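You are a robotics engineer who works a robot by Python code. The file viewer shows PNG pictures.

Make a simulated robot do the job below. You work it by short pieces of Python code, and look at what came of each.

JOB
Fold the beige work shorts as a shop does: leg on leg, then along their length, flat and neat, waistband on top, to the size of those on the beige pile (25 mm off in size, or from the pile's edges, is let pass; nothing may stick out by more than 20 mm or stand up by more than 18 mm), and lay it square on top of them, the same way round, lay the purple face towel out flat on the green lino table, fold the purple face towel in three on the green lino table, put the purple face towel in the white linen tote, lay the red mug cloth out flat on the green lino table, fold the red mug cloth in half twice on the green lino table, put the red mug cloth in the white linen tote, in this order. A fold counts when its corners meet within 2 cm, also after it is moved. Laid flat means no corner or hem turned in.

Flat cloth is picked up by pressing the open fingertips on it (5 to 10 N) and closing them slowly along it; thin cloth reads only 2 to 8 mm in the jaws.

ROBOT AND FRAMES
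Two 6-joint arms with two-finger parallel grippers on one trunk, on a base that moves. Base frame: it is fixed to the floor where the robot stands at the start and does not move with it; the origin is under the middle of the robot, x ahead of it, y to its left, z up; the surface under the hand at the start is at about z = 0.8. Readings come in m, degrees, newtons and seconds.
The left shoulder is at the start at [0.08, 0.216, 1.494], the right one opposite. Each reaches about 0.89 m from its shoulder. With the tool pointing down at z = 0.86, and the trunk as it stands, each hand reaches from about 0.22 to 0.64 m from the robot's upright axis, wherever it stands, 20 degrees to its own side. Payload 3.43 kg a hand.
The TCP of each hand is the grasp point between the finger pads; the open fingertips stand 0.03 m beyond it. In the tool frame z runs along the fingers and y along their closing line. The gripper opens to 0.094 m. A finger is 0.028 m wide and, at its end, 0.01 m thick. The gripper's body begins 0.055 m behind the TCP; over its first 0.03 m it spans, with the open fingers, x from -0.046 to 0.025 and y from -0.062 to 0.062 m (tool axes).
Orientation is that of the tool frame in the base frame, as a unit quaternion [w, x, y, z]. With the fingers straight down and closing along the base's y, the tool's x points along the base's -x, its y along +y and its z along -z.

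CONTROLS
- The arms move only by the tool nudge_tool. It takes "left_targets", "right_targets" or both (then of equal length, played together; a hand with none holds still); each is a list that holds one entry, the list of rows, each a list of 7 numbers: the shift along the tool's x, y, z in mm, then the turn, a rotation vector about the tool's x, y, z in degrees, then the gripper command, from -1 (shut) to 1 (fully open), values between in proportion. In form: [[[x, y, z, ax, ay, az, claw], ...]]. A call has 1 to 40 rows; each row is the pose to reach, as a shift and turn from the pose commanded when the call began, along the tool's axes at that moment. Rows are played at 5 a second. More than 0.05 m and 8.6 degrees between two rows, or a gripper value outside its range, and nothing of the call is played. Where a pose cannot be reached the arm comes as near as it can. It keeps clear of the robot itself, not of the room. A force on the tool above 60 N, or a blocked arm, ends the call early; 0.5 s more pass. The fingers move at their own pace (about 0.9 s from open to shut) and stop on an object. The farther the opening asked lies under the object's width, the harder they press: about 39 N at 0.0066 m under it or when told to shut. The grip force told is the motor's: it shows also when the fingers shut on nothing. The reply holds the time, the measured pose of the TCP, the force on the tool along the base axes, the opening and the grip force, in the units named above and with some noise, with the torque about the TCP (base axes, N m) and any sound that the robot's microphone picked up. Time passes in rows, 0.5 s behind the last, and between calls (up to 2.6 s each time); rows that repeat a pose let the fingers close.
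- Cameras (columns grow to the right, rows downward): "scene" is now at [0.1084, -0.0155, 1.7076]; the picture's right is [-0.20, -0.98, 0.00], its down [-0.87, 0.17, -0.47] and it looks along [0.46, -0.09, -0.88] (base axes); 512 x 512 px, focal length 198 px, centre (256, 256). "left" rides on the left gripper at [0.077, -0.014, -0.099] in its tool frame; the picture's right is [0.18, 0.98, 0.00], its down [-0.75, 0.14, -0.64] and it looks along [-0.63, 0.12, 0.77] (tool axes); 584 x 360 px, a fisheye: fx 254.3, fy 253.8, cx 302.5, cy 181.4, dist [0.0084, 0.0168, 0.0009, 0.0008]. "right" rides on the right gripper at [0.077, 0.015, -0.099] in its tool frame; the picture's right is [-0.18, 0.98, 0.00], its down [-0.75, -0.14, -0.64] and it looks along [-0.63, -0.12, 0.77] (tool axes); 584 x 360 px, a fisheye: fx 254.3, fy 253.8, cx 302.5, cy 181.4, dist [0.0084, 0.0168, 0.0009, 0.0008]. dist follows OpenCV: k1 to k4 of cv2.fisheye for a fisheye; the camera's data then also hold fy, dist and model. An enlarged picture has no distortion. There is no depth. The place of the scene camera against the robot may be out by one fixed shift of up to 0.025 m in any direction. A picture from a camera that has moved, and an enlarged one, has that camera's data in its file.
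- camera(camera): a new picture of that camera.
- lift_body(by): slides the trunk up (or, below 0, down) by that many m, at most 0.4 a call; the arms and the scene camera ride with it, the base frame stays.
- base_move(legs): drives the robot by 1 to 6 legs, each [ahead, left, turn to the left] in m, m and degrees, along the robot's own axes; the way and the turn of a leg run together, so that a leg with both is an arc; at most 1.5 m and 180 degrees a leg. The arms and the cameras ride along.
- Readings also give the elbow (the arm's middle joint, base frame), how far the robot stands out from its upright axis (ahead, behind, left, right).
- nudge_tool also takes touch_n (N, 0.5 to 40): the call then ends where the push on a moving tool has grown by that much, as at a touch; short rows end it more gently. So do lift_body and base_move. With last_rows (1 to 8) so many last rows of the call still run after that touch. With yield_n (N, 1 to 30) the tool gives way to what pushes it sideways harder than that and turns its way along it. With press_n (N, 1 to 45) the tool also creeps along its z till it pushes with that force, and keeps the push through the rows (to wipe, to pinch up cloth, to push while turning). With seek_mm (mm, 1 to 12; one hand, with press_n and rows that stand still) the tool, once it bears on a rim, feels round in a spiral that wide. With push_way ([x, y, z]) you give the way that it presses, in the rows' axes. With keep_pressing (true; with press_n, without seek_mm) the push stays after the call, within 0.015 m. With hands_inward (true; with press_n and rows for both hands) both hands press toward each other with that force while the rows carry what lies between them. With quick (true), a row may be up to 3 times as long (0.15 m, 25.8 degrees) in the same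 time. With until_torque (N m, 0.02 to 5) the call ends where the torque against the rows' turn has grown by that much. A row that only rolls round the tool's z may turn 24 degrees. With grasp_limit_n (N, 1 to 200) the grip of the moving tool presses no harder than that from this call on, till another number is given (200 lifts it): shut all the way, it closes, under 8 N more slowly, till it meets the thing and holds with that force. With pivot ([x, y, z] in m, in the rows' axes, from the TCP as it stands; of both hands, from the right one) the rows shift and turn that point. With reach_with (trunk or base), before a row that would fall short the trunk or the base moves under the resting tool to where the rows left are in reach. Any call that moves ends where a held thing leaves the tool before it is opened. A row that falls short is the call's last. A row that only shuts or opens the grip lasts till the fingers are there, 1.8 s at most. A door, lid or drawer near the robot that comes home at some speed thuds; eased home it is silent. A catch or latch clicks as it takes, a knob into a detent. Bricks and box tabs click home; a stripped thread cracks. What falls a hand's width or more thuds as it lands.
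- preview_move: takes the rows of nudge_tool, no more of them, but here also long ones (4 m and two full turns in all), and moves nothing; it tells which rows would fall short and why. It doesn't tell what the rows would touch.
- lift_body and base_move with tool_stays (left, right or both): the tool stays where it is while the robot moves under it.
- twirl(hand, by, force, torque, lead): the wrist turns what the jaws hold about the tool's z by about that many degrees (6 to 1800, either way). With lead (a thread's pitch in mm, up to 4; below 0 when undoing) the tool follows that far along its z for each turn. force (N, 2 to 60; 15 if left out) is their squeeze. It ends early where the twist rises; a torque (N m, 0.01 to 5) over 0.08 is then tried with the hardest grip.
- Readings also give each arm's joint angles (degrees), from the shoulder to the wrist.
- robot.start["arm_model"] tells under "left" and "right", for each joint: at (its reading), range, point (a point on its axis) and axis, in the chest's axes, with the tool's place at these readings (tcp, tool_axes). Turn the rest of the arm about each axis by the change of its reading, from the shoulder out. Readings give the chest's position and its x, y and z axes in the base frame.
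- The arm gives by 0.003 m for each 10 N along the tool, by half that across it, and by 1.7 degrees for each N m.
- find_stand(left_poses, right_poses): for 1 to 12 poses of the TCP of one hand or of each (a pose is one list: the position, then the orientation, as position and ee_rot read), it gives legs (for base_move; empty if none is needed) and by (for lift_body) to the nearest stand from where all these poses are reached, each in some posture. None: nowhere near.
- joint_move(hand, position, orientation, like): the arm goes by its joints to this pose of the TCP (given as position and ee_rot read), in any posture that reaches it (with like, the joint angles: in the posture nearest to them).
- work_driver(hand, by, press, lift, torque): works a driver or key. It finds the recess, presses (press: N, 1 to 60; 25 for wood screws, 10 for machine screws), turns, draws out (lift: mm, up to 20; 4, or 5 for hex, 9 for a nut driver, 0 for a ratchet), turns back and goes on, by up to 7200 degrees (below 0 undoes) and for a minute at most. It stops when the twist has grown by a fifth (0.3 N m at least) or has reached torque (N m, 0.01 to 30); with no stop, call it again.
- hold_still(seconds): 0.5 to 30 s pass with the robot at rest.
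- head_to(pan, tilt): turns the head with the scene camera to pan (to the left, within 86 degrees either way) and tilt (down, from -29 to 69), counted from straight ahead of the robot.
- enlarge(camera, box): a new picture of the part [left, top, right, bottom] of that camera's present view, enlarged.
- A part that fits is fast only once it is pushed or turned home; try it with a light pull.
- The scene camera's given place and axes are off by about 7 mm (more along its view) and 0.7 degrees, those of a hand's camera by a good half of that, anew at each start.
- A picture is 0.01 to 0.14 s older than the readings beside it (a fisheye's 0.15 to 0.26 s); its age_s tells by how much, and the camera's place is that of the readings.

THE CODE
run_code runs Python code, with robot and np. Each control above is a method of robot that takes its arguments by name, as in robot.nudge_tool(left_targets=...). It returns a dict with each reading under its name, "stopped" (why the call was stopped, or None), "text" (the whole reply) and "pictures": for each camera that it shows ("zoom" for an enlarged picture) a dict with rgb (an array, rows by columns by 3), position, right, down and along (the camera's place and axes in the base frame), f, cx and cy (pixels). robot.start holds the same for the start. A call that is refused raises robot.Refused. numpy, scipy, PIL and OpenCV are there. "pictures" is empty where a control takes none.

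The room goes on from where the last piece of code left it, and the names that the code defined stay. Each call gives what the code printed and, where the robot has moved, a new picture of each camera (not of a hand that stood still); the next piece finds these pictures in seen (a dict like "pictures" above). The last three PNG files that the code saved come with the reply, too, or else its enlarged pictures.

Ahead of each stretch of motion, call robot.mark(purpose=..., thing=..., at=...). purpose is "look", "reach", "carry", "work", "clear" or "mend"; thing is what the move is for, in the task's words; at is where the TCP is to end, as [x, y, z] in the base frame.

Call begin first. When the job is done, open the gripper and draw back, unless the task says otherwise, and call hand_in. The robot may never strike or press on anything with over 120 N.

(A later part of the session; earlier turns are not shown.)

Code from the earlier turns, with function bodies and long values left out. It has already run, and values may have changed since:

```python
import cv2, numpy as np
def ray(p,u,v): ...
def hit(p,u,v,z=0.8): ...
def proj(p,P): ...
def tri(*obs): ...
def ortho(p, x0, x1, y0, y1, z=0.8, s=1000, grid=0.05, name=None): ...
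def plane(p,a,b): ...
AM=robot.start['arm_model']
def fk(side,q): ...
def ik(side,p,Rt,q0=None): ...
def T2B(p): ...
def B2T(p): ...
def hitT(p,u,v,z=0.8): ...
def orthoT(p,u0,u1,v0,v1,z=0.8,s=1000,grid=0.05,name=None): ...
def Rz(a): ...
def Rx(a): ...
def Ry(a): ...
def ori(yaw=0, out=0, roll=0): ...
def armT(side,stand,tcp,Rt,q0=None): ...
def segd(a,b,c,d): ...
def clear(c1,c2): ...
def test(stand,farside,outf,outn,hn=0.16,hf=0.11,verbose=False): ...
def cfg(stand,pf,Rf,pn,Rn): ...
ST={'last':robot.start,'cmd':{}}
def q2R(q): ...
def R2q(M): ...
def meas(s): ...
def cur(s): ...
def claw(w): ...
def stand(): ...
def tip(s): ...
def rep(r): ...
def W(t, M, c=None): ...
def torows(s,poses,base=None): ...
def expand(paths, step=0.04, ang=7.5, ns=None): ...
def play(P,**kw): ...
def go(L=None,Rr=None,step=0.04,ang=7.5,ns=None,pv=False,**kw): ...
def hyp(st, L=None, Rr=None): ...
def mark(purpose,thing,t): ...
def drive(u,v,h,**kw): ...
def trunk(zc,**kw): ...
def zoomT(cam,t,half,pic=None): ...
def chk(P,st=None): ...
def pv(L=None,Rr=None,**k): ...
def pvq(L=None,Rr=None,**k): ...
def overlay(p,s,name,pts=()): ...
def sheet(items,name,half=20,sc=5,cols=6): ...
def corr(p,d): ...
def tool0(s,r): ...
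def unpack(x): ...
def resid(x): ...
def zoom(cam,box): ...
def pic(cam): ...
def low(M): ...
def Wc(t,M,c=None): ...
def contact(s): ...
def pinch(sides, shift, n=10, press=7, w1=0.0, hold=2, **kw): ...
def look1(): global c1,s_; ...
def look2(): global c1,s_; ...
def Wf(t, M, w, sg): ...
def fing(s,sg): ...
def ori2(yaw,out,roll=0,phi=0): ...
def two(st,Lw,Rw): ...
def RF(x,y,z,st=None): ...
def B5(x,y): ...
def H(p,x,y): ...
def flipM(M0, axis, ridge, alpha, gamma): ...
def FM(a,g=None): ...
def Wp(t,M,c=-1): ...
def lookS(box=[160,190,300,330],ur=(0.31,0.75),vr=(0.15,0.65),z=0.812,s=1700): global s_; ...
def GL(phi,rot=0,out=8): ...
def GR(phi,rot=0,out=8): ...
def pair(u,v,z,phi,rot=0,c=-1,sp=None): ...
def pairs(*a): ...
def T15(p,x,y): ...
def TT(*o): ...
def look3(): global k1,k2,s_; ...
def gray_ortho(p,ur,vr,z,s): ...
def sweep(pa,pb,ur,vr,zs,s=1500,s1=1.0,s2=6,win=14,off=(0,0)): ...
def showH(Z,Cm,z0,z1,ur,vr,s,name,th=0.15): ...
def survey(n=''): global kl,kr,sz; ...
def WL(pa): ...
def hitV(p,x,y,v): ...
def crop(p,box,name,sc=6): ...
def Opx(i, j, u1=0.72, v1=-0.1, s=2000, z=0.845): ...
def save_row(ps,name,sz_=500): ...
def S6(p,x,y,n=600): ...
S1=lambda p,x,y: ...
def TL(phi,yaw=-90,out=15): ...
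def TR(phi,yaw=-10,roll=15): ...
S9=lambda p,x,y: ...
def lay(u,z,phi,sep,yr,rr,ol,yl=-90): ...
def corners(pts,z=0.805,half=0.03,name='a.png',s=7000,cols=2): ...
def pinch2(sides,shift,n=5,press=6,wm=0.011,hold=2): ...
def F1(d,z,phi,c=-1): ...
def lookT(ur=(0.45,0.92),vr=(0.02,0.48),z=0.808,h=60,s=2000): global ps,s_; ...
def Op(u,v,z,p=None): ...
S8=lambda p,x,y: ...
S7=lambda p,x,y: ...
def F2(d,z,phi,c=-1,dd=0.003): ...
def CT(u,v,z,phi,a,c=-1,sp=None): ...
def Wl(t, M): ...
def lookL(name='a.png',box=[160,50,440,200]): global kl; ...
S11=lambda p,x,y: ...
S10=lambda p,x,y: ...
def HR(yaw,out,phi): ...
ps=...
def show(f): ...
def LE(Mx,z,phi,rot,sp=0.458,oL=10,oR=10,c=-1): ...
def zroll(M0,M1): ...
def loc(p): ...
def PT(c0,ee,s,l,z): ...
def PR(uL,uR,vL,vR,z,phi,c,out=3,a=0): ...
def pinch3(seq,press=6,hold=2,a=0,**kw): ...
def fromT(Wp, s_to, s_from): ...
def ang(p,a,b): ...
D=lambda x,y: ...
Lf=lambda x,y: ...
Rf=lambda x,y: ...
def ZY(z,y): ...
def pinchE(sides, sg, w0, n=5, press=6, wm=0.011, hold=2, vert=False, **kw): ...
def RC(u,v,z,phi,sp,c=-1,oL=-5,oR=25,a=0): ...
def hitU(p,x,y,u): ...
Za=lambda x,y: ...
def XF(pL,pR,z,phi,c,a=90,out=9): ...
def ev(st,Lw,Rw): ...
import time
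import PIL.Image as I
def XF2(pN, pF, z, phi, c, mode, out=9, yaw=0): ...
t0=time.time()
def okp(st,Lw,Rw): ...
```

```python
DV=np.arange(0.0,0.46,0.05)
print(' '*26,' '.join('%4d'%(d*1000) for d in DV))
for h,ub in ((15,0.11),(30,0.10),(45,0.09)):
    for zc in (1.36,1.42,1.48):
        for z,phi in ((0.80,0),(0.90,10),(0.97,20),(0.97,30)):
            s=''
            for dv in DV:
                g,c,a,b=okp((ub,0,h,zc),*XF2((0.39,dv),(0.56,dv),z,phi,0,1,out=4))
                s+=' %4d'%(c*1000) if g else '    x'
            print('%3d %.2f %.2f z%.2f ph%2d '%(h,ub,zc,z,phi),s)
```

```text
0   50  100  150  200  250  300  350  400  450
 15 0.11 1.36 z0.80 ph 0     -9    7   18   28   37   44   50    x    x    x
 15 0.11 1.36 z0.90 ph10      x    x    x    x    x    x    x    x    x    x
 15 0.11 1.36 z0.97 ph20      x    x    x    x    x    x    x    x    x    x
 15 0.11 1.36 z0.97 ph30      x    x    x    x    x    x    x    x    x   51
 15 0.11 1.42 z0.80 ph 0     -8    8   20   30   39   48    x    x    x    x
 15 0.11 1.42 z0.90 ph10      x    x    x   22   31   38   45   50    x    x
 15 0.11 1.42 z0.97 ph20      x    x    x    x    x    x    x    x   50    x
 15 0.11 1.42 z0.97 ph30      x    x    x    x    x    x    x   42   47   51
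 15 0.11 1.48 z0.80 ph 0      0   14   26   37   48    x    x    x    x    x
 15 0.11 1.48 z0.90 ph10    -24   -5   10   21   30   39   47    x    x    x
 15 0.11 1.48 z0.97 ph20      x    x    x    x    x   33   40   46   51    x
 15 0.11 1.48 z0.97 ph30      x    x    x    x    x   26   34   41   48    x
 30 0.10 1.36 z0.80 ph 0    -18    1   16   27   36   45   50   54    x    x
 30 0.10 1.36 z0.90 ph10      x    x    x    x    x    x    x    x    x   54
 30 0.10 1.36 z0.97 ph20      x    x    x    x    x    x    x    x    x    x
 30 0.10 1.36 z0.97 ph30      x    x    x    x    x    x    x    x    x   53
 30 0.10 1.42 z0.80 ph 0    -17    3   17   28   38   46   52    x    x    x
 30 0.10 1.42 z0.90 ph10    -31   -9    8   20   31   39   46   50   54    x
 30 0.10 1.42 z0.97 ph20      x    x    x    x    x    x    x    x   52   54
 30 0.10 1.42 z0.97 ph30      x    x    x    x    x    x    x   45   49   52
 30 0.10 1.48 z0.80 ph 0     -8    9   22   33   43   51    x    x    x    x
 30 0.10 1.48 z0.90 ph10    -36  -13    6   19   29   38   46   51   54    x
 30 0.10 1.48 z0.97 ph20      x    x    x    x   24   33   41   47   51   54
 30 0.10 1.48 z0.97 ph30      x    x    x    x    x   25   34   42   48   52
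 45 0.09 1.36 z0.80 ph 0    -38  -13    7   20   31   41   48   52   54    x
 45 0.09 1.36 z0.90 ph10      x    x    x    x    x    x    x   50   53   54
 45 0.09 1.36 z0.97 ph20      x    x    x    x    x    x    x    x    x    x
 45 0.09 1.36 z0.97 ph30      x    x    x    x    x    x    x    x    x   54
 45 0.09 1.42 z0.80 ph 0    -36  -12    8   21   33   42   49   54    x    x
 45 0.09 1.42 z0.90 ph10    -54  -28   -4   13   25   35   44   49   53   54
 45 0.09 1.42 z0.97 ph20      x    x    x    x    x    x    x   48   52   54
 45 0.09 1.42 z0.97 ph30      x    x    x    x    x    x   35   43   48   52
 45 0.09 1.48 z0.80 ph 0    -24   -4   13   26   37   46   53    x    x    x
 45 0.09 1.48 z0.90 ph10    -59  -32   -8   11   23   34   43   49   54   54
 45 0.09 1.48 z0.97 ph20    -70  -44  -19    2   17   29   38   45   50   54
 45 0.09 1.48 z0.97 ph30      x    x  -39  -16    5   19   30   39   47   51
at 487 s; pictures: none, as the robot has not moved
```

```python
def XF3(pN,pF,z,phi,c,oN=4,oF=4,yaw=0):
    zN,zF=(z if np.ndim(z) else (z,z))
    return Wc(np.array([*pN,zN]),GL(phi,90+yaw,oN),c),Wc(np.array([*pF,zF]),GR(phi,90+yaw,oF),c)
DV=np.arange(-0.05,0.36,0.05)
print(' '*36,' '.join('%4d'%(d*1000) for d in DV))
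for h,ub in ((0,0.134),(0,0.09),(20,0.11)):
    for zc in (1.44,1.49):
        for z,phi,oN,oF in ((0.80,0,4,4),(0.88,8,8,2),(0.96,15,14,-5),(0.96,15,22,-10)):
            s=''
            for dv in DV:
                g,c,a,b=okp((ub,0,h,zc),*XF3((0.39,dv),(0.56,dv),z,phi,0,oN,oF))
                s+=' %4d'%(c*1000) if g else ('   '+('L' if (a[1]>0.5 or abs(a[0][5])>=112 or a[0][3]>=144 or a[0][3]<=25) else ' ')+('R' if (b[1]>0.5 or abs(b[0][5])>=112 or b[0][3]>=144 or b[0][3]<=25) else ' '))
            print('%3d %.2f %.2f z%.2f ph%2d o%3d %3d '%(h,ub,zc,z,phi,oN,oF),s)
```

```text
-50    0   50  100  150  200  250  300  350
  0 0.13 1.44 z0.80 ph 0 o  4   4    -19   -1   12   23   34   47    R    R    R
  0 0.13 1.44 z0.88 ph 8 o  8   2    -27   -8    7   22   33   41   49   60    R
  0 0.13 1.44 z0.96 ph15 o 14  -5     L    L    L    L    42   53   60   68   74
  0 0.13 1.44 z0.96 ph15 o 22 -10     L    L    L    38   52   62   71   79   86
  0 0.13 1.49 z0.80 ph 0 o  4   4     -7    8   20   32   47    R    R    R    R
  0 0.13 1.49 z0.88 ph 8 o  8   2    -28   -9    7   23   34   44   55    R    R
  0 0.13 1.49 z0.96 ph15 o 14  -5     L    L    12   27   41   53   61   69   79
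  0 0.13 1.49 z0.96 ph15 o 22 -10    -24    1   23   39   53   65   74   82   86
  0 0.09 1.44 z0.80 ph 0 o  4   4    -23   -7    8   20   33    R    R    R    R
  0 0.09 1.44 z0.88 ph 8 o  8   2    -33  -16   -1   12   25   35   45    R    R
  0 0.09 1.44 z0.96 ph15 o 14  -5     L    L    L    L    32   44   53   61    R
  0 0.09 1.44 z0.96 ph15 o 22 -10     L    L    14   29   42   55   65   73   83
  0 0.09 1.49 z0.80 ph 0 o  4   4     -8    6   19   36    R    R    R    R    R
  0 0.09 1.49 z0.88 ph 8 o  8   2    -33  -15    0   15   29   41    R    R    R
  0 0.09 1.49 z0.96 ph15 o 14  -5    -38  -15    3   18   31   43   54   64    R
  0 0.09 1.49 z0.96 ph15 o 22 -10    -31   -8   13   29   44   56   68   77    R
 20 0.11 1.44 z0.80 ph 0 o  4   4    -28   -7    9   21   32   41   49    R    R
 20 0.11 1.44 z0.88 ph 8 o  8   2    -38  -15    4   21   33   43   51   58   62
 20 0.11 1.44 z0.96 ph15 o 14  -5     L    L    L    L    42   53   62   70   76
 20 0.11 1.44 z0.96 ph15 o 22 -10    -36   -5   18   36   52   63   72   80   86
 20 0.11 1.49 z0.80 ph 0 o  4   4    -16    1   15   27   38   48    R    R    R
 20 0.11 1.49 z0.88 ph 8 o  8   2    -38  -16    3   21   34   43   52   61    R
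 20 0.11 1.49 z0.96 ph15 o 14  -5    -46  -16    7   25   41   54   63   71   77
 20 0.11 1.49 z0.96 ph15 o 22 -10    -41   -9   18   37   54   65   75   83   86
at 487 s; pictures: none, as the robot has not moved
```

```python
for zc in (1.45,1.48):
    st=(0.134,0.587,0,zc); print('chest',zc)
    for v,z,phi,oN,oF in ((0.781,0.80,-3,2,2),(0.80,0.86,0,5,0),(0.85,0.94,6,10,-4),(0.885,0.99,12,14,-6),(0.79,1.005,18,16,-6),(0.76,0.995,18,16,-6),(0.70,0.945,14,14,-4),(0.65,0.885,8,10,0),(0.62,0.835,3,6,2),(0.61,0.812,2,4,2),(0.58,0.81,0,4,2),(0.58,0.85,0,6,2)):
        print(v,z,end=' '); two(st,*XF3((0.392,v),(0.562,v),z,phi,0,oN,oF))
ps=pic('scene')
ims=[]
for (u,v) in ((0.55,0.79),(0.42,0.79),(0.54,0.34),(0.40,0.35)):
    x,y=proj(ps,T2B([u,v,0.803])); ims.append(zoom('scene',[x-20,y-20,x+20,y+20]))
save_row(ims,'a.png',400)
ims0=ims
pl=pic('left'); pr=pic('right'); save_row([pl,pr],'b.png',500)
```

```text
chest 1.45
0.781 0.8 L [ -3. -27. 110.   3. -81.   3.] 0.0 R [ -51.   47.   12.   -0.  -63. -129.] 1.6 clear 0.046 elb 1.11
0.8 0.86 L [ -1. -30. 122.  -0. -88.   1.] 0.0 R [ -51.   36.   45.    0.  -81. -129.] 0.0 clear 0.043 elb 1.12
0.85 0.94 L [  9. -32. 138.  -4. -94. -10.] 0.0 R [ -53.   38.   57.    0.  -87. -127.] 0.0 clear 0.057 elb 1.12
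0.885 0.99 L [ 14. -33. 146.  -8. -96. -18.] 0.0 R [ -54.   39.   63.    2.  -89. -125.] 0.0 clear 0.065 elb 1.13
0.79 1.005 L [ -33.  -30.  146.  -25. -110.   21.] 0.0 R [ -46.   23.   91.    8.  -97. -131.] 0.0 clear 0.055 elb 1.12
0.76 0.995 L [ -42.  -27.  143.  -26. -113.   28.] 0.0 R [ -43.   20.   94.    9.  -97. -133.] 0.0 clear 0.049 elb 1.11
0.7 0.945 L [ -50.  -22.  131.  -21. -109.   41.] 0.0 R [ -38.   15.   94.    8.  -96. -140.] 0.0 clear 0.034 elb 1.10
0.65 0.885 L [ -51.  -19.  119.  -13. -100.   48.] 0.0 R [ -35.   11.   88.    7.  -95. -144.] 0.0 clear 0.016 elb 1.09
0.62 0.835 L [-49. -16. 108.  -6. -91.  49.] 0.0 R [ -34.   10.   81.    4.  -91. -146.] 0.0 clear 0.005 elb 1.09
0.61 0.812 L [-49. -14. 103.  -4. -88.  49.] 0.0 R [ -34.   10.   77.    3.  -88. -147.] 0.0 clear 0.001 elb 1.09
0.58 0.81 L [-52. -11. 100.  -3. -87.  52.] 0.0 R [ -31.    8.   79.    1.  -89. -149.] 0.0 clear -0.005 elb 1.09
0.58 0.85 L [-53. -12. 108.  -5. -92.  53.] 0.0 R [ -31.    8.   87.    1.  -96. -149.] 0.0 clear -0.005 elb 1.09
chest 1.48
0.781 0.8 L [ -3. -26. 104.   3. -76.   2.] 0.0 R [ -51.   44.   12.   -0.  -58. -129.] 16.0 clear 0.046 elb 1.14
0.8 0.86 L [ -1. -29. 117.  -0. -83.   1.] 0.0 R [ -51.   40.   33.    0.  -73. -129.] 0.0 clear 0.047 elb 1.15
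0.85 0.94 L [  9. -33. 133.  -4. -89.  -9.] 0.0 R [ -53.   38.   50.    0.  -81. -127.] 0.0 clear 0.058 elb 1.16
0.885 0.99 L [ 14. -35. 141.  -8. -90. -17.] 0.0 R [ -54.   39.   58.    2.  -83. -125.] 0.0 clear 0.066 elb 1.16
0.79 1.005 L [ -33.  -32.  141.  -24. -104.   24.] 0.0 R [ -46.   22.   87.    8.  -92. -132.] 0.0 clear 0.055 elb 1.15
0.76 0.995 L [ -42.  -29.  138.  -25. -107.   31.] 0.0 R [ -43.   19.   91.    9.  -92. -134.] 0.0 clear 0.049 elb 1.14
0.7 0.945 L [ -50.  -23.  127.  -20. -104.   43.] 0.0 R [ -38.   14.   89.    8.  -91. -140.] 0.0 clear 0.034 elb 1.13
0.65 0.885 L [-51. -19. 114. -13. -95.  49.] 0.0 R [ -35.   11.   83.    7.  -89. -145.] 0.0 clear 0.016 elb 1.12
0.62 0.835 L [-49. -15. 103.  -7. -86.  50.] 0.0 R [ -34.   11.   74.    4.  -85. -146.] 0.0 clear 0.008 elb 1.12
0.61 0.812 L [-49. -13.  97.  -4. -83.  49.] 0.0 R [ -34.   11.   70.    3.  -82. -147.] 0.0 clear 0.005 elb 1.12
0.58 0.81 L [-52. -10.  94.  -3. -81.  52.] 0.0 R [ -31.    9.   72.    1.  -83. -149.] 0.0 clear -0.000 elb 1.12
0.58 0.85 L [-53. -12. 103.  -5. -87.  53.] 0.0 R [ -31.    8.   81.    1.  -91. -149.] 0.0 clear -0.003 elb 1.12
at 487 s; pictures: a.png, b.png
```

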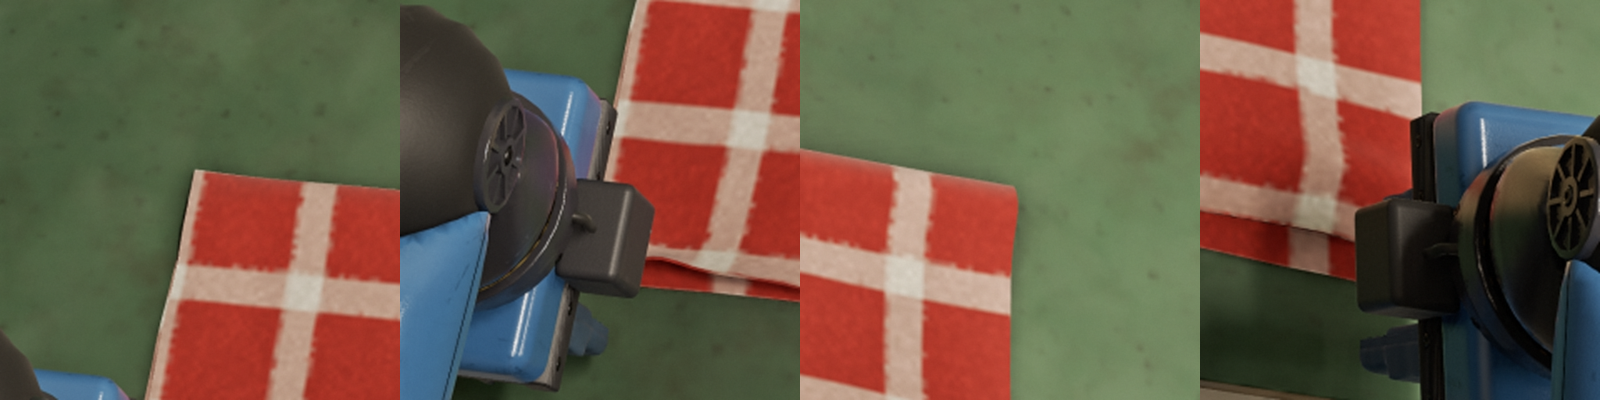

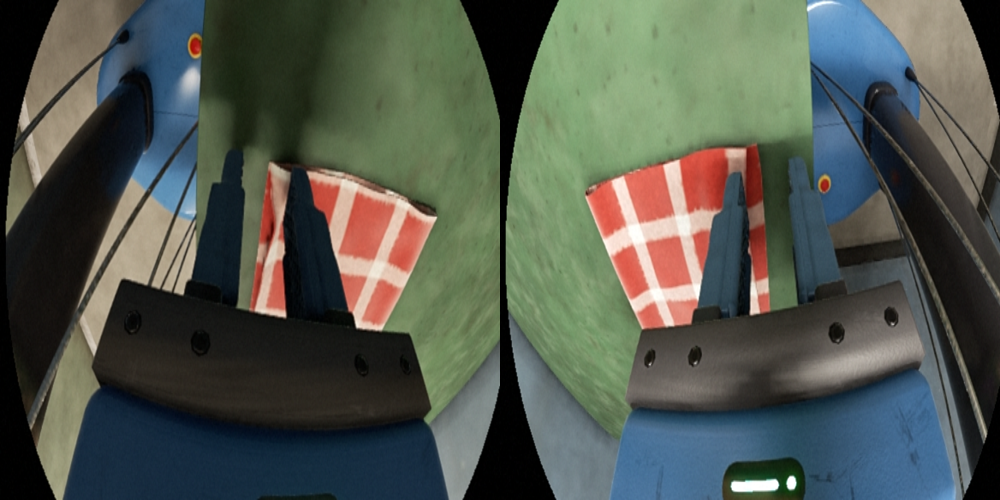

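```python
st=stand(); two(st,*XF3((0.392,0.779),(0.562,0.782),0.80,-3,0,2,2))
sH=(st[0],st[1],0,1.48)
pre=XF3((0.392,0.779),(0.562,0.782),0.84,-3,claw(0.032),2,2)
mid=(W((0.39,0.79,0.855),GL(0,45,3),claw(0.032)),W((0.52,0.58,0.87),GR(0,45,3),claw(0.032)))
for vv in (0.62,0.58,0.55,0.52):
    L,Rr=XF3((0.392,vv),(0.562,vv),0.81,1,0,4,2)
    t,P=pvq([mid[0],pre[0],fromT(L,sH,st)],[mid[1],pre[1],fromT(Rr,sH,st)],step=0.06,ang=12)
    print(vv,len(P['left']),t); two(sH,L,Rr)
print(hitT(ims0[0],195*ims0[0]['rgb'].shape[1]/400,170*ims0[0]['rgb'].shape[0]/400,0.806))
k=ims0[0]['rgb'].shape[1]/400
for x,y in ((188,220),(175,290),(160,380)): print(hitT(ims0[0],x*k,y*k,0.803))
for x,y in ((228,40),(216,110)): print(hitT(ims0[1],x*k,y*k,0.803))
zl=zoom('left',[270,80,530,220]); 
import PIL.Image as I; I.fromarray(zl['rgb']).save('a.png'); print(zl['rgb'].shape)
```

```text
L [ -3. -28. 120.   3. -89.   4.] 0.0 R [ -51.   36.   44.   -0.  -83. -129.] 0.0 clear 0.034 elb 1.06
0.62 13 every row is in reach
L [-47. -14.  98.  -4. -81.  47.] 0.0 R [ -35.   13.   67.    2.  -81. -145.] 0.0 clear 0.009 elb 1.12
0.58 13 every row is in reach
L [-52. -10.  93.  -4. -82.  53.] 0.0 R [ -31.    9.   72.    2.  -83. -150.] 0.0 clear -0.001 elb 1.12
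0.55 14 every row is in reach
L [-56.  -6.  90.  -4. -82.  56.] 0.0 R [ -27.    7.   76.    2.  -84. -153.] 0.0 clear -0.012 elb 1.12
0.52 14 left hand would fall short: row 14 (row 14: the arm would meet the other arm; short by 0.039 m and 0.0 degrees; another posture of the arm reaches the last pose; with rea
L [-58.  -2.  86.  -4. -83.  59.] 0.0 R [ -23.    5.   78.    2.  -84. -158.] 0.0 clear -0.022 elb 1.12
[0.564 0.795 0.806]
[0.542 0.794 0.803]
[0.51  0.793 0.803]
[0.47  0.791 0.803]
[0.487 0.795 0.803]
[0.457 0.794 0.803]
(584, 584, 3)
at 487 s; pictures: scene, a.png
```

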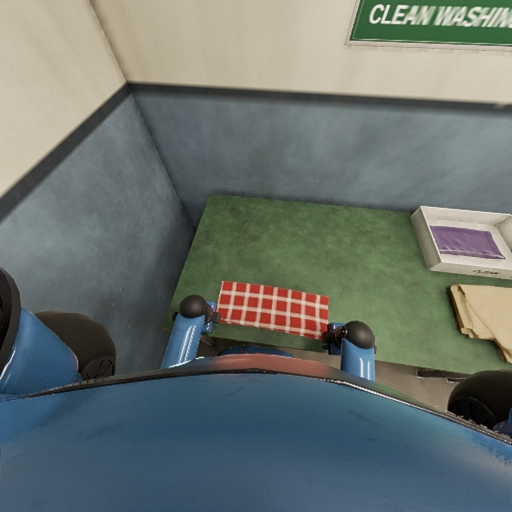

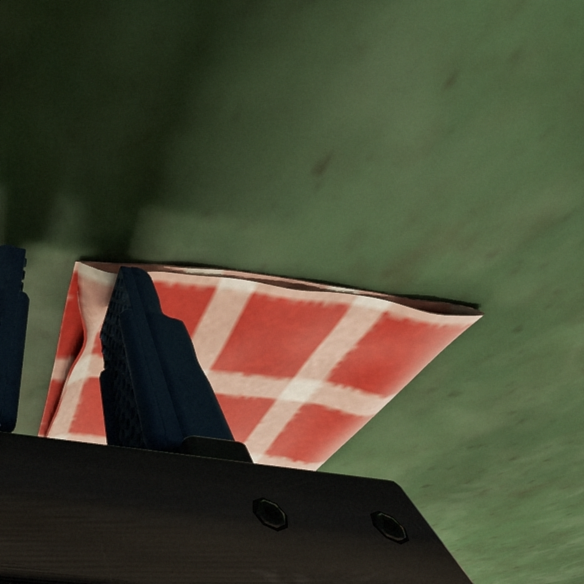

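```python
def XT(uN,vN,uF,vF,z,phi,c,oN=2,oF=2,yaw=0):
    zN,zF=(z if np.ndim(z) else (z,z))
    return W(np.array([uN,vN,zN]),GL(phi,90+yaw,oN),c),W(np.array([uF,vF,zF]),GR(phi,90+yaw,oF),c)
c32=claw(0.032)
pre=XT(0.407,0.779,0.548,0.782,0.822,-3,c32,1.5,1.5)
m1=(W((0.388,0.787,0.845),GL(2,15,3),c32),W((0.40,0.42,0.86),GR(2,15,3),c32))
m2=(W((0.40,0.783,0.845),GL(-1,70,2),c32),W((0.54,0.69,0.855),GR(-1,70,2),c32))
t,P=pvq([m1[0],m2[0],pre[0]],[m1[1],m2[1],pre[1]],step=0.04,ang=7.5)
print(t,len(P['left'])); chk(P)
if t.startswith('every'):
    mark('reach','red mug cloth',(0.407,0.779,0.85))
    play(P)
    print(tip('left'),tip('right'),stand())
```

```text
every row is in reach 14
0 [ -1. -32. 128.   3. -93. -84.] 0.0 [  0. -33. 129.   3. -94. -95.] 0.0 clear 0.314 elb 1.07 1.08
1 [ -2. -31. 128.   3. -94. -78.] 0.0 [ -6. -30. 130.   3. -97. -94.] 0.0 clear 0.295 elb 1.07 1.07
2 [ -2. -31. 129.   2. -95. -73.] 0.0 [ -11.  -27.  130.    3. -101.  -93.] 0.0 clear 0.277 elb 1.07 1.06
3 [ -2. -31. 129.   2. -96. -66.] 0.0 [ -19.  -22.  127.    3. -103.  -92.] 0.0 clear 0.243 elb 1.07 1.05
4 [ -3. -30. 129.   2. -96. -58.] 0.0 [ -25.  -17.  123.    3. -105.  -93.] 0.0 clear 0.210 elb 1.07 1.04
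5 [ -3. -30. 129.   2. -96. -51.] 0.0 [ -30.  -12.  118.    2. -106.  -95.] 0.0 clear 0.179 elb 1.07 1.04
6 [ -3. -30. 129.   2. -97. -44.] 0.0 [ -34.   -6.  113.    2. -106.  -98.] 0.0 clear 0.150 elb 1.07 1.04
7 [ -3. -29. 128.   2. -97. -37.] 0.0 [ -37.   -0.  107.    2. -107. -102.] 0.0 clear 0.123 elb 1.07 1.04
8 [ -4. -29. 128.   2. -97. -30.] 0.0 [ -40.    6.  100.    2. -106. -106.] 0.0 clear 0.101 elb 1.07 1.04
9 [ -4. -29. 128.   2. -98. -23.] 0.0 [ -42.   11.   92.    2. -105. -111.] 0.0 clear 0.084 elb 1.06 1.05
10 [ -4. -28. 128.   2. -98. -16.] 0.0 [ -44.   18.   83.    1. -103. -116.] 0.0 clear 0.074 elb 1.06 1.07
11 [ -4. -28. 126.   2. -97.  -9.] 0.0 [ -46.   22.   75.    1.  -99. -120.] 0.0 clear 0.059 elb 1.06 1.08
12 [ -4. -27. 125.   2. -96.  -3.] 0.0 [ -49.   27.   65.    0.  -95. -124.] 0.0 clear 0.039 elb 1.06 1.09
13 [ -3. -27. 123.   3. -94.   4.] 0.0 [ -51.   33.   52.   -1.  -89. -129.] 0.0 clear 0.022 elb 1.06 1.12
t 490.3 stopped: None | stand [ 0.134  0.586 -0.011  1.4  ]
  left tip [0.406 0.778 0.819] F [-0.  -1.2 -0.5] w 0.0323 g 0.1 q [-3.7, -27.3, 0.0, 122.7, 2.8, -93.6, 4.1]
  right tip [0.547 0.782 0.82 ] F [0.2 0.8 1.4] w 0.033 g 0.0 q [-51.4, 33.1, 0.0, 52.3, -0.7, -88.6, -128.6]
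   left joints allow a turn about the tool's z of: [170.0, -160.0] / right joints allow a turn about the tool's z of: [300.0, -40.0]
[0.406 0.778 0.819] [0.547 0.782 0.82 ] [ 0.134  0.586 -0.011  1.4  ]
at 490 s; pictures: scene, right, left
```

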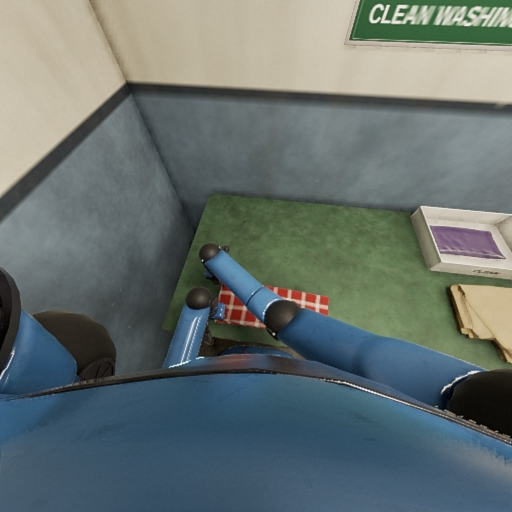

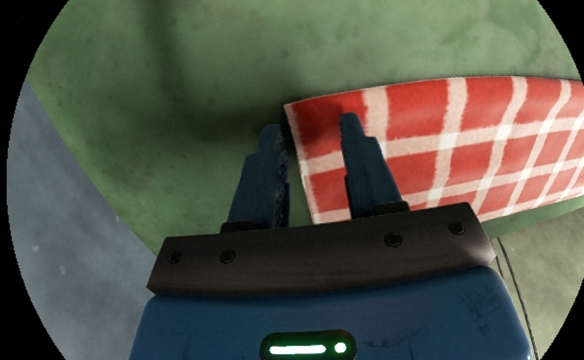

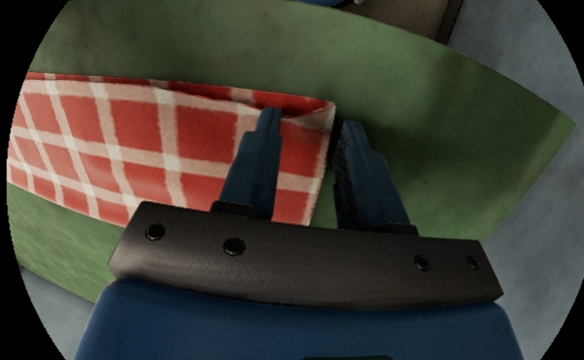

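```python
zl=zoom('left',[230,60,390,220]); zr=zoom('right',[230,60,390,220])
import cv2
def over(p,pts,col=(255,255,0)):
    im=np.ascontiguousarray(p['rgb'].copy())
    for q in pts:
        x,y=proj(p,T2B(q)); cv2.circle(im,(int(round(x)),int(round(y))),2,col,-1)
    d=dict(p); d['rgb']=im; return d
gl=[(u,v,0.803) for u in (0.39,0.40,0.41,0.42) for v in (0.76,0.77,0.78,0.79,0.80)]
gr=[(u,v,0.804) for u in (0.535,0.545,0.555,0.565) for v in (0.76,0.77,0.78,0.79,0.80)]
save_row([over(zl,gl),over(zr,gr)],'a.png',700)
```

```text
at 490 s; pictures: a.png
```

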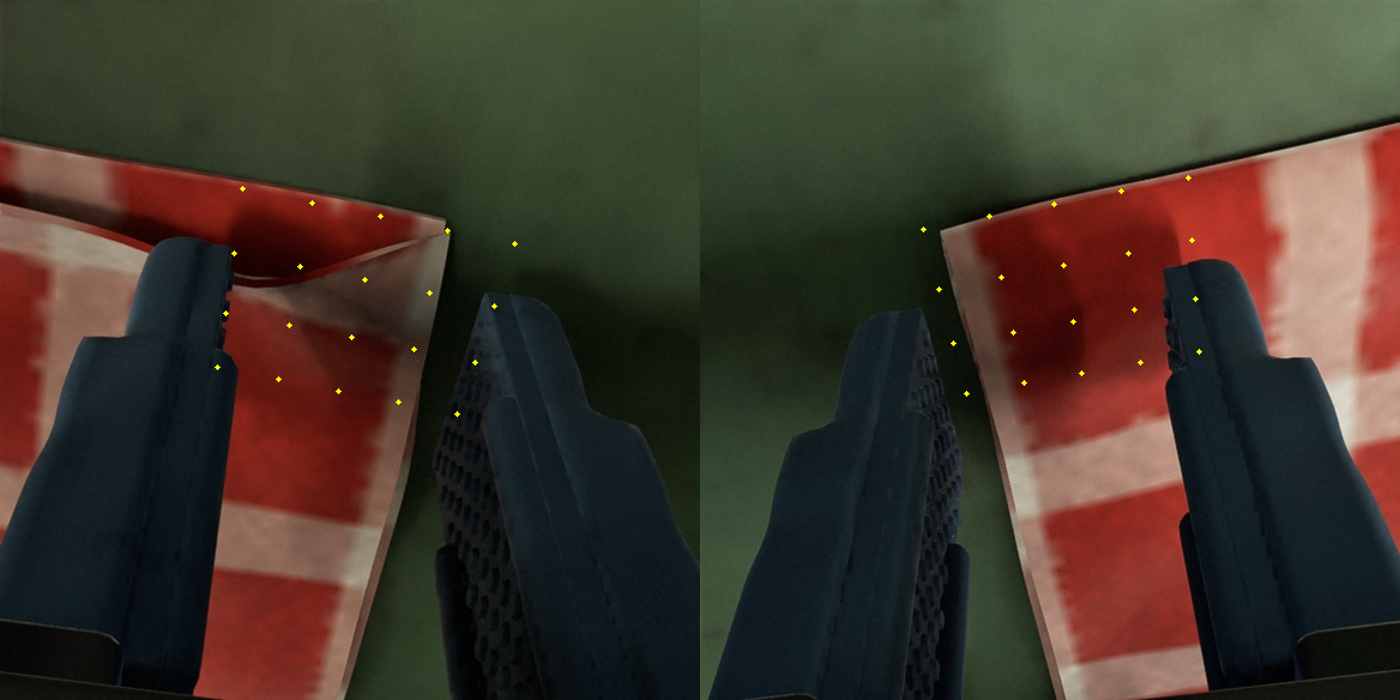

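```python
L,Rr=XT(0.407,0.7805,0.548,0.7845,0.807,-3,c32,1.5,1.5)
L2,R2=XT(0.407,0.7805,0.548,0.7845,0.799,-3,c32,1.5,1.5)
t,P=pvq([L,L2],[Rr,R2],step=[0.016,0.004]); print(t)
mark('reach','red mug cloth',(0.407,0.78,0.83))
play(P,touch_n=6)
for s in ('left','right'): print(s,fing(s,1),fing(s,-1),meas(s)[1][:,1].round(2))
zl=zoom('left',[230,60,390,220]); zr=zoom('right',[230,60,390,220]); save_row([zl,zr],'a.png',600)
```

```text
every row is in reach
t 491.9 stopped: stopped in row 3 (left hand): the force on the tool changed by as much as was asked; the commanded pose now lies on the row's line, as far along as the tool got | stand [ 0.135  0.587 -0.006  1.4  ]
  left tip [0.407 0.779 0.802] F [-1.5 -0.6  2.7] w 0.0314 g 0.1 q [-3.1, -26.9, 0.0, 119.4, 3.0, -91.1, 3.3]
  right tip [0.548 0.786 0.802] F [1.2 1.1 0.1] w 0.033 g 0.6 q [-51.5, 34.8, 0.0, 46.2, -0.6, -84.2, -128.4]
   left joints allow a turn about the tool's z of: [170.0, -160.0] / right joints allow a turn about the tool's z of: [300.0, -40.0] / stopped in row 3 (left hand): the force on the tool changed by as much as was asked; the commanded pose now lies on the row's line, as far along as the tool got
left [0.402 0.795 0.801] [0.402 0.764 0.803] [ 0.    1.   -0.05]
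right [0.555 0.769 0.803] [0.555 0.802 0.801] [ 0.   -1.    0.05]
at 492 s; pictures: scene, right, left, a.png
```

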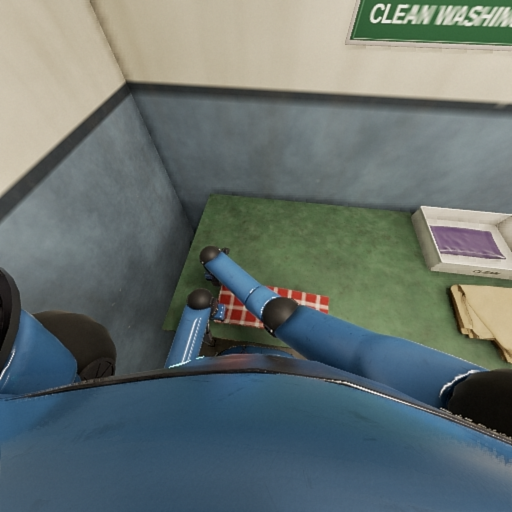

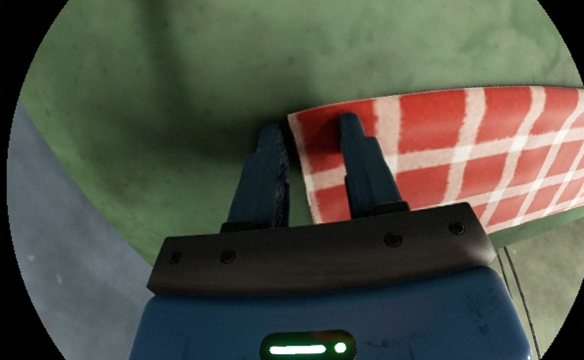

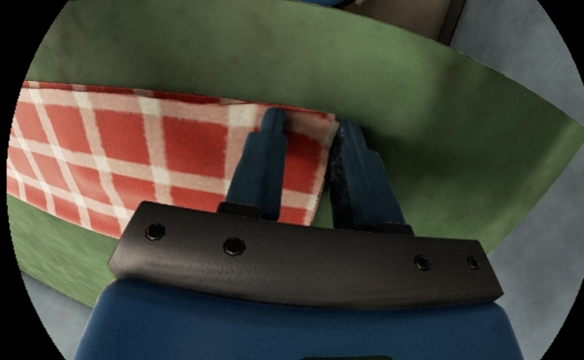

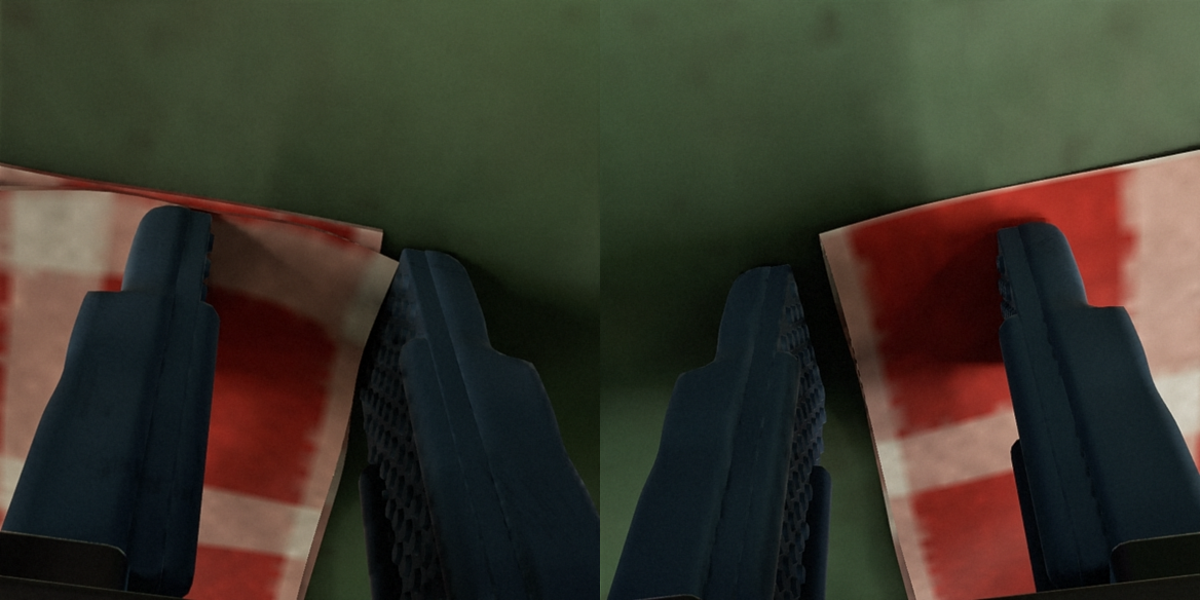

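```python
mark('work','red mug cloth',(0.407,0.766,0.83))
pinchE(['left','right'],{'left':-1,'right':1},0.032,n=5,press=6)
zl=zoom('left',[230,60,390,220]); zr=zoom('right',[230,60,390,220]); save_row([zl,zr],'a.png',600)
```

```text
t 493.7 stopped: None | stand [ 0.134  0.587 -0.006  1.4  ]
  left tip [0.407 0.765 0.803] F [1.8 1.6 6.9] w 0.0026 g 7.7 q [-7.9, -26.9, 0.0, 119.4, 2.5, -90.6, 8.1]
  right tip [0.547 0.771 0.803] F [-0.6  2.2  5.9] w 0.0026 g 10.0 q [-50.4, 31.8, 0.0, 51.3, -0.5, -86.3, -129.4]
   left joints allow a turn about the tool's z of: [180.0, -160.0] / right joints allow a turn about the tool's z of: [300.0, -40.0]
at 494 s; pictures: scene, right, left, a.png
```

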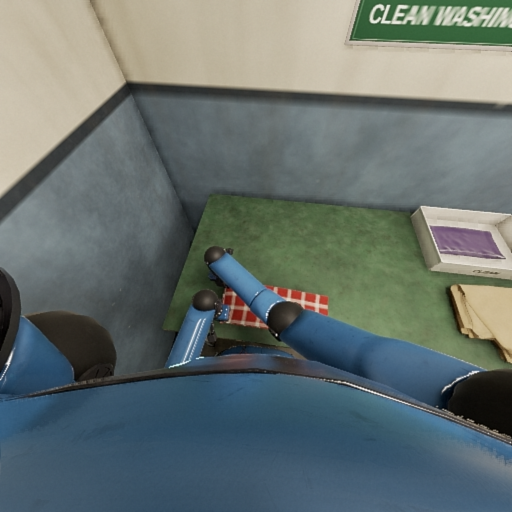

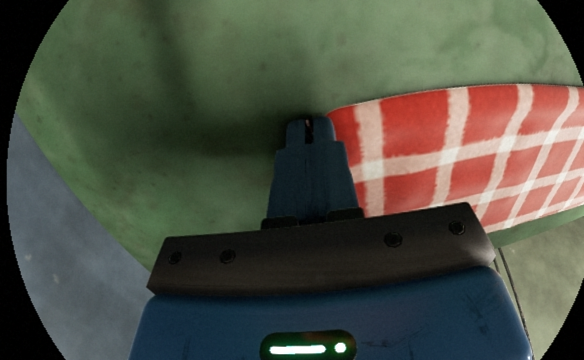

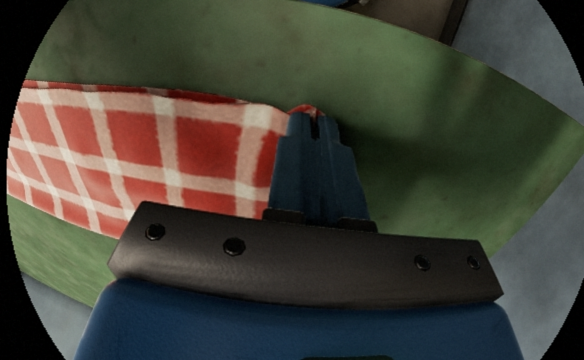

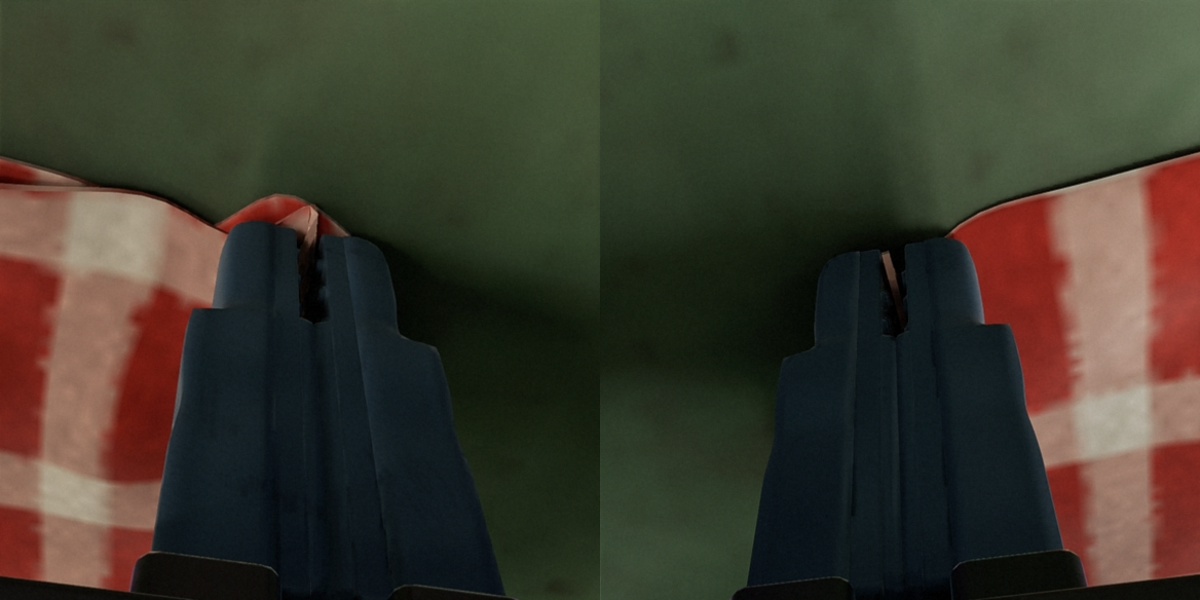

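```python
mark('work','red mug cloth',(0.407,0.765,0.913))
trunk(1.48)
zl=zoom('left',[180,20,440,280]); zr=zoom('right',[180,20,440,280]); save_row([zl,zr],'a.png',700)
```

```text
t 495.3 stopped: None | stand [ 0.135  0.587 -0.011  1.48 ]
  left tip [0.406 0.765 0.88 ] F [-0.3 -0.5 -1.9] w 0.002 g 6.1 q [-8.0, -26.9, 0.0, 119.0, 2.6, -90.3, 8.2]
  right tip [0.547 0.77  0.88 ] F [1.  0.1 0.7] w 0.0026 g 10.0 q [-50.4, 31.8, 0.0, 50.9, -0.6, -86.0, -129.4]
at 495 s; pictures: scene, right, left, a.png
```

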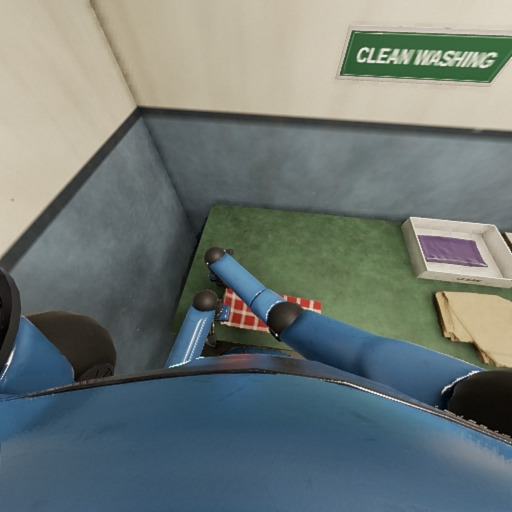

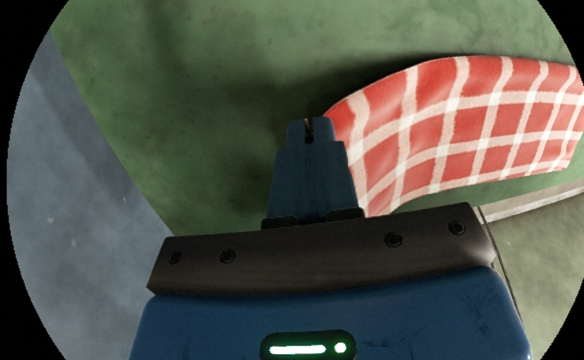

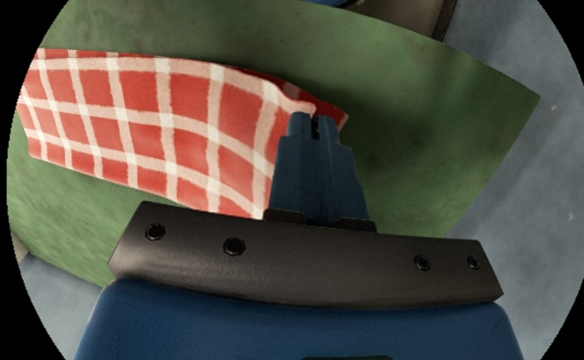

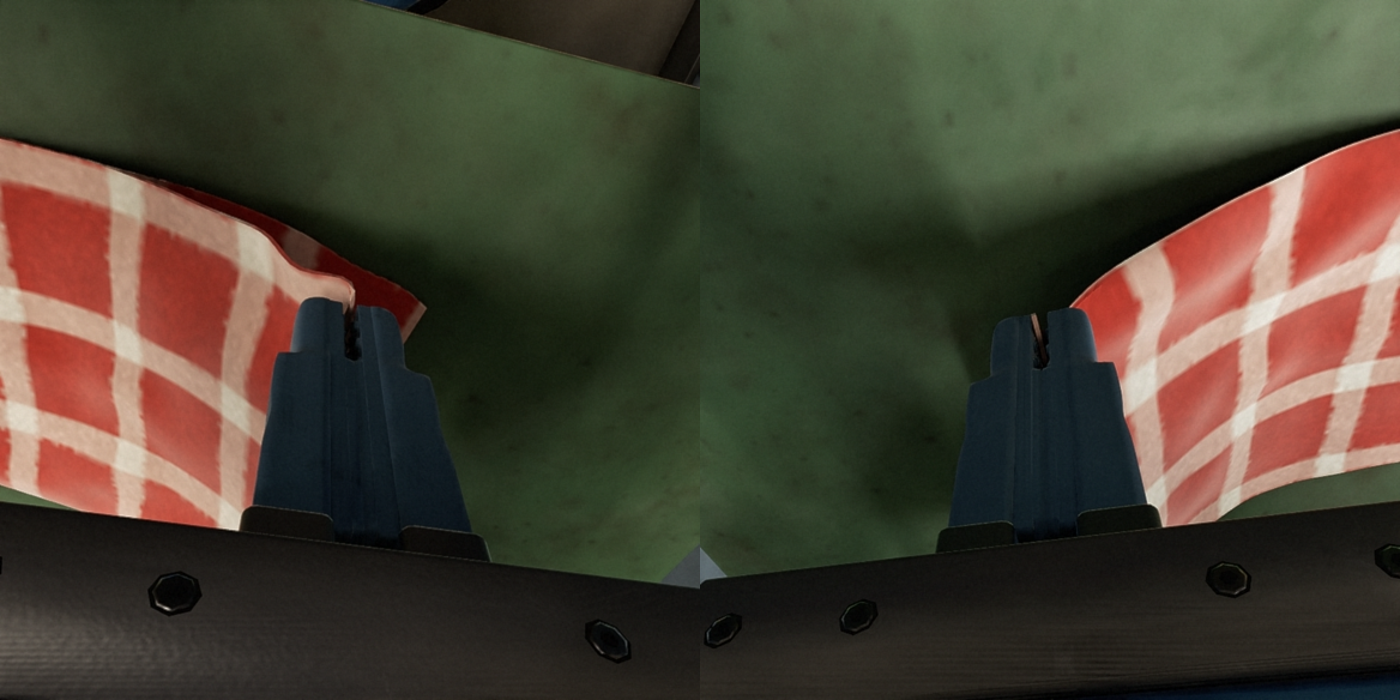

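```python
k=584/700
print('low corner',[hitT(zl,425*k,307*k,z) for z in (0.802,0.81,0.82)])
lookT((0.30,0.70),(0.25,0.90),0.803,90,1600)
save_row([zoom('right',[330,20,584,240]),zoom('left',[10,20,280,240])],'b.png',700)
```

```text
low corner [array([0.423, 0.8  , 0.802]), array([0.42 , 0.798, 0.81 ]), array([0.415, 0.796, 0.82 ])]
at 495 s; pictures: a.png, b.png
```

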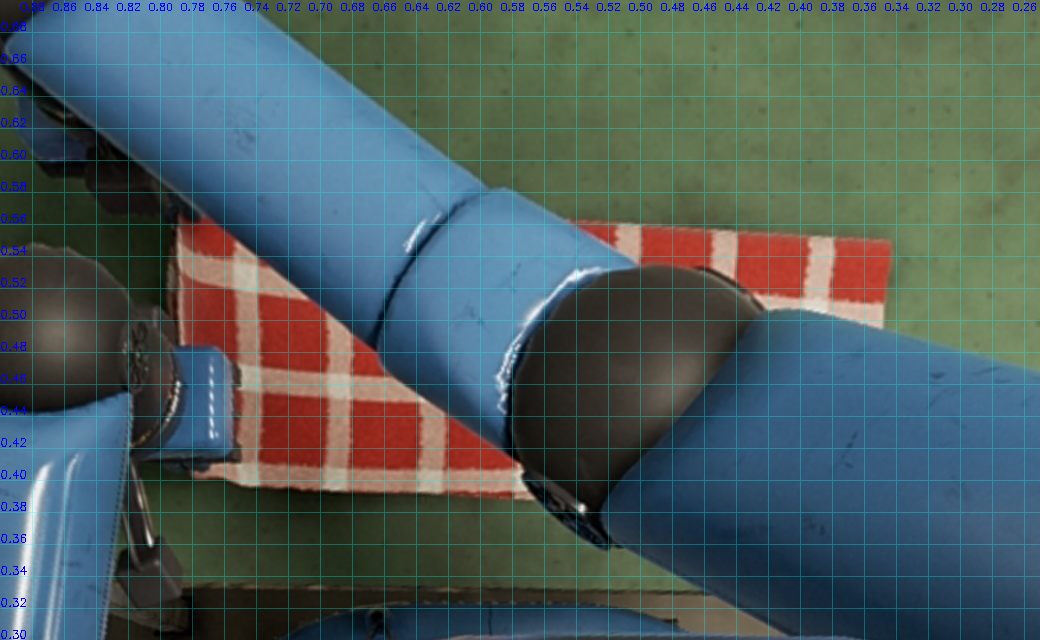

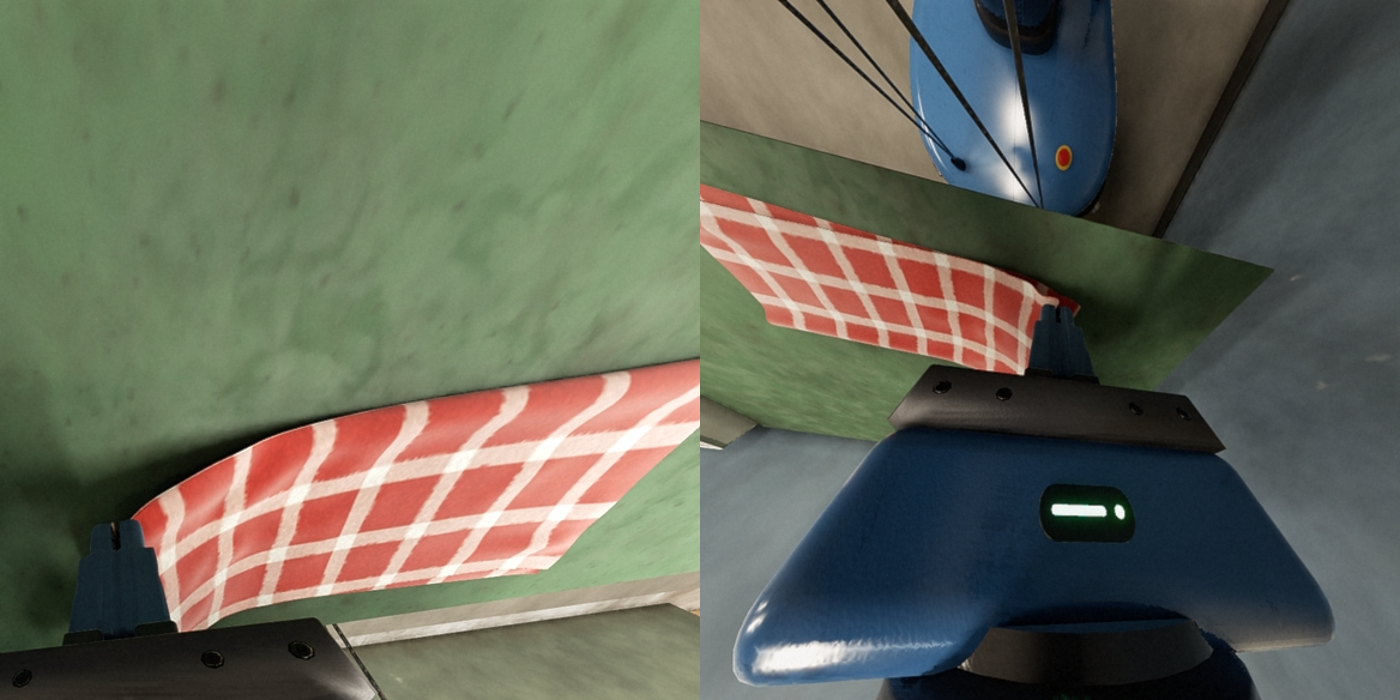

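```python
mark('mend','red mug cloth',(0.406,0.765,0.845))
trunk(1.414)
zl=zoom('left',[200,40,400,240]); zr=zoom('right',[200,40,400,240]); save_row([zl,zr],'a.png',700)
```

```text
t 496.6 stopped: None | stand [ 0.135  0.587 -0.011  1.414]
  left tip [0.406 0.765 0.815] F [ 0.5  0.4 -0.2] w 0.002 g 6.2 q [-7.9, -26.9, 0.0, 119.2, 2.6, -90.4, 8.1]
  right tip [0.548 0.77  0.814] F [1.  0.9 1.2] w 0.0026 g 9.3 q [-50.4, 31.8, 0.0, 50.8, -0.6, -86.0, -129.4]
at 497 s; pictures: scene, right, left, a.png
```

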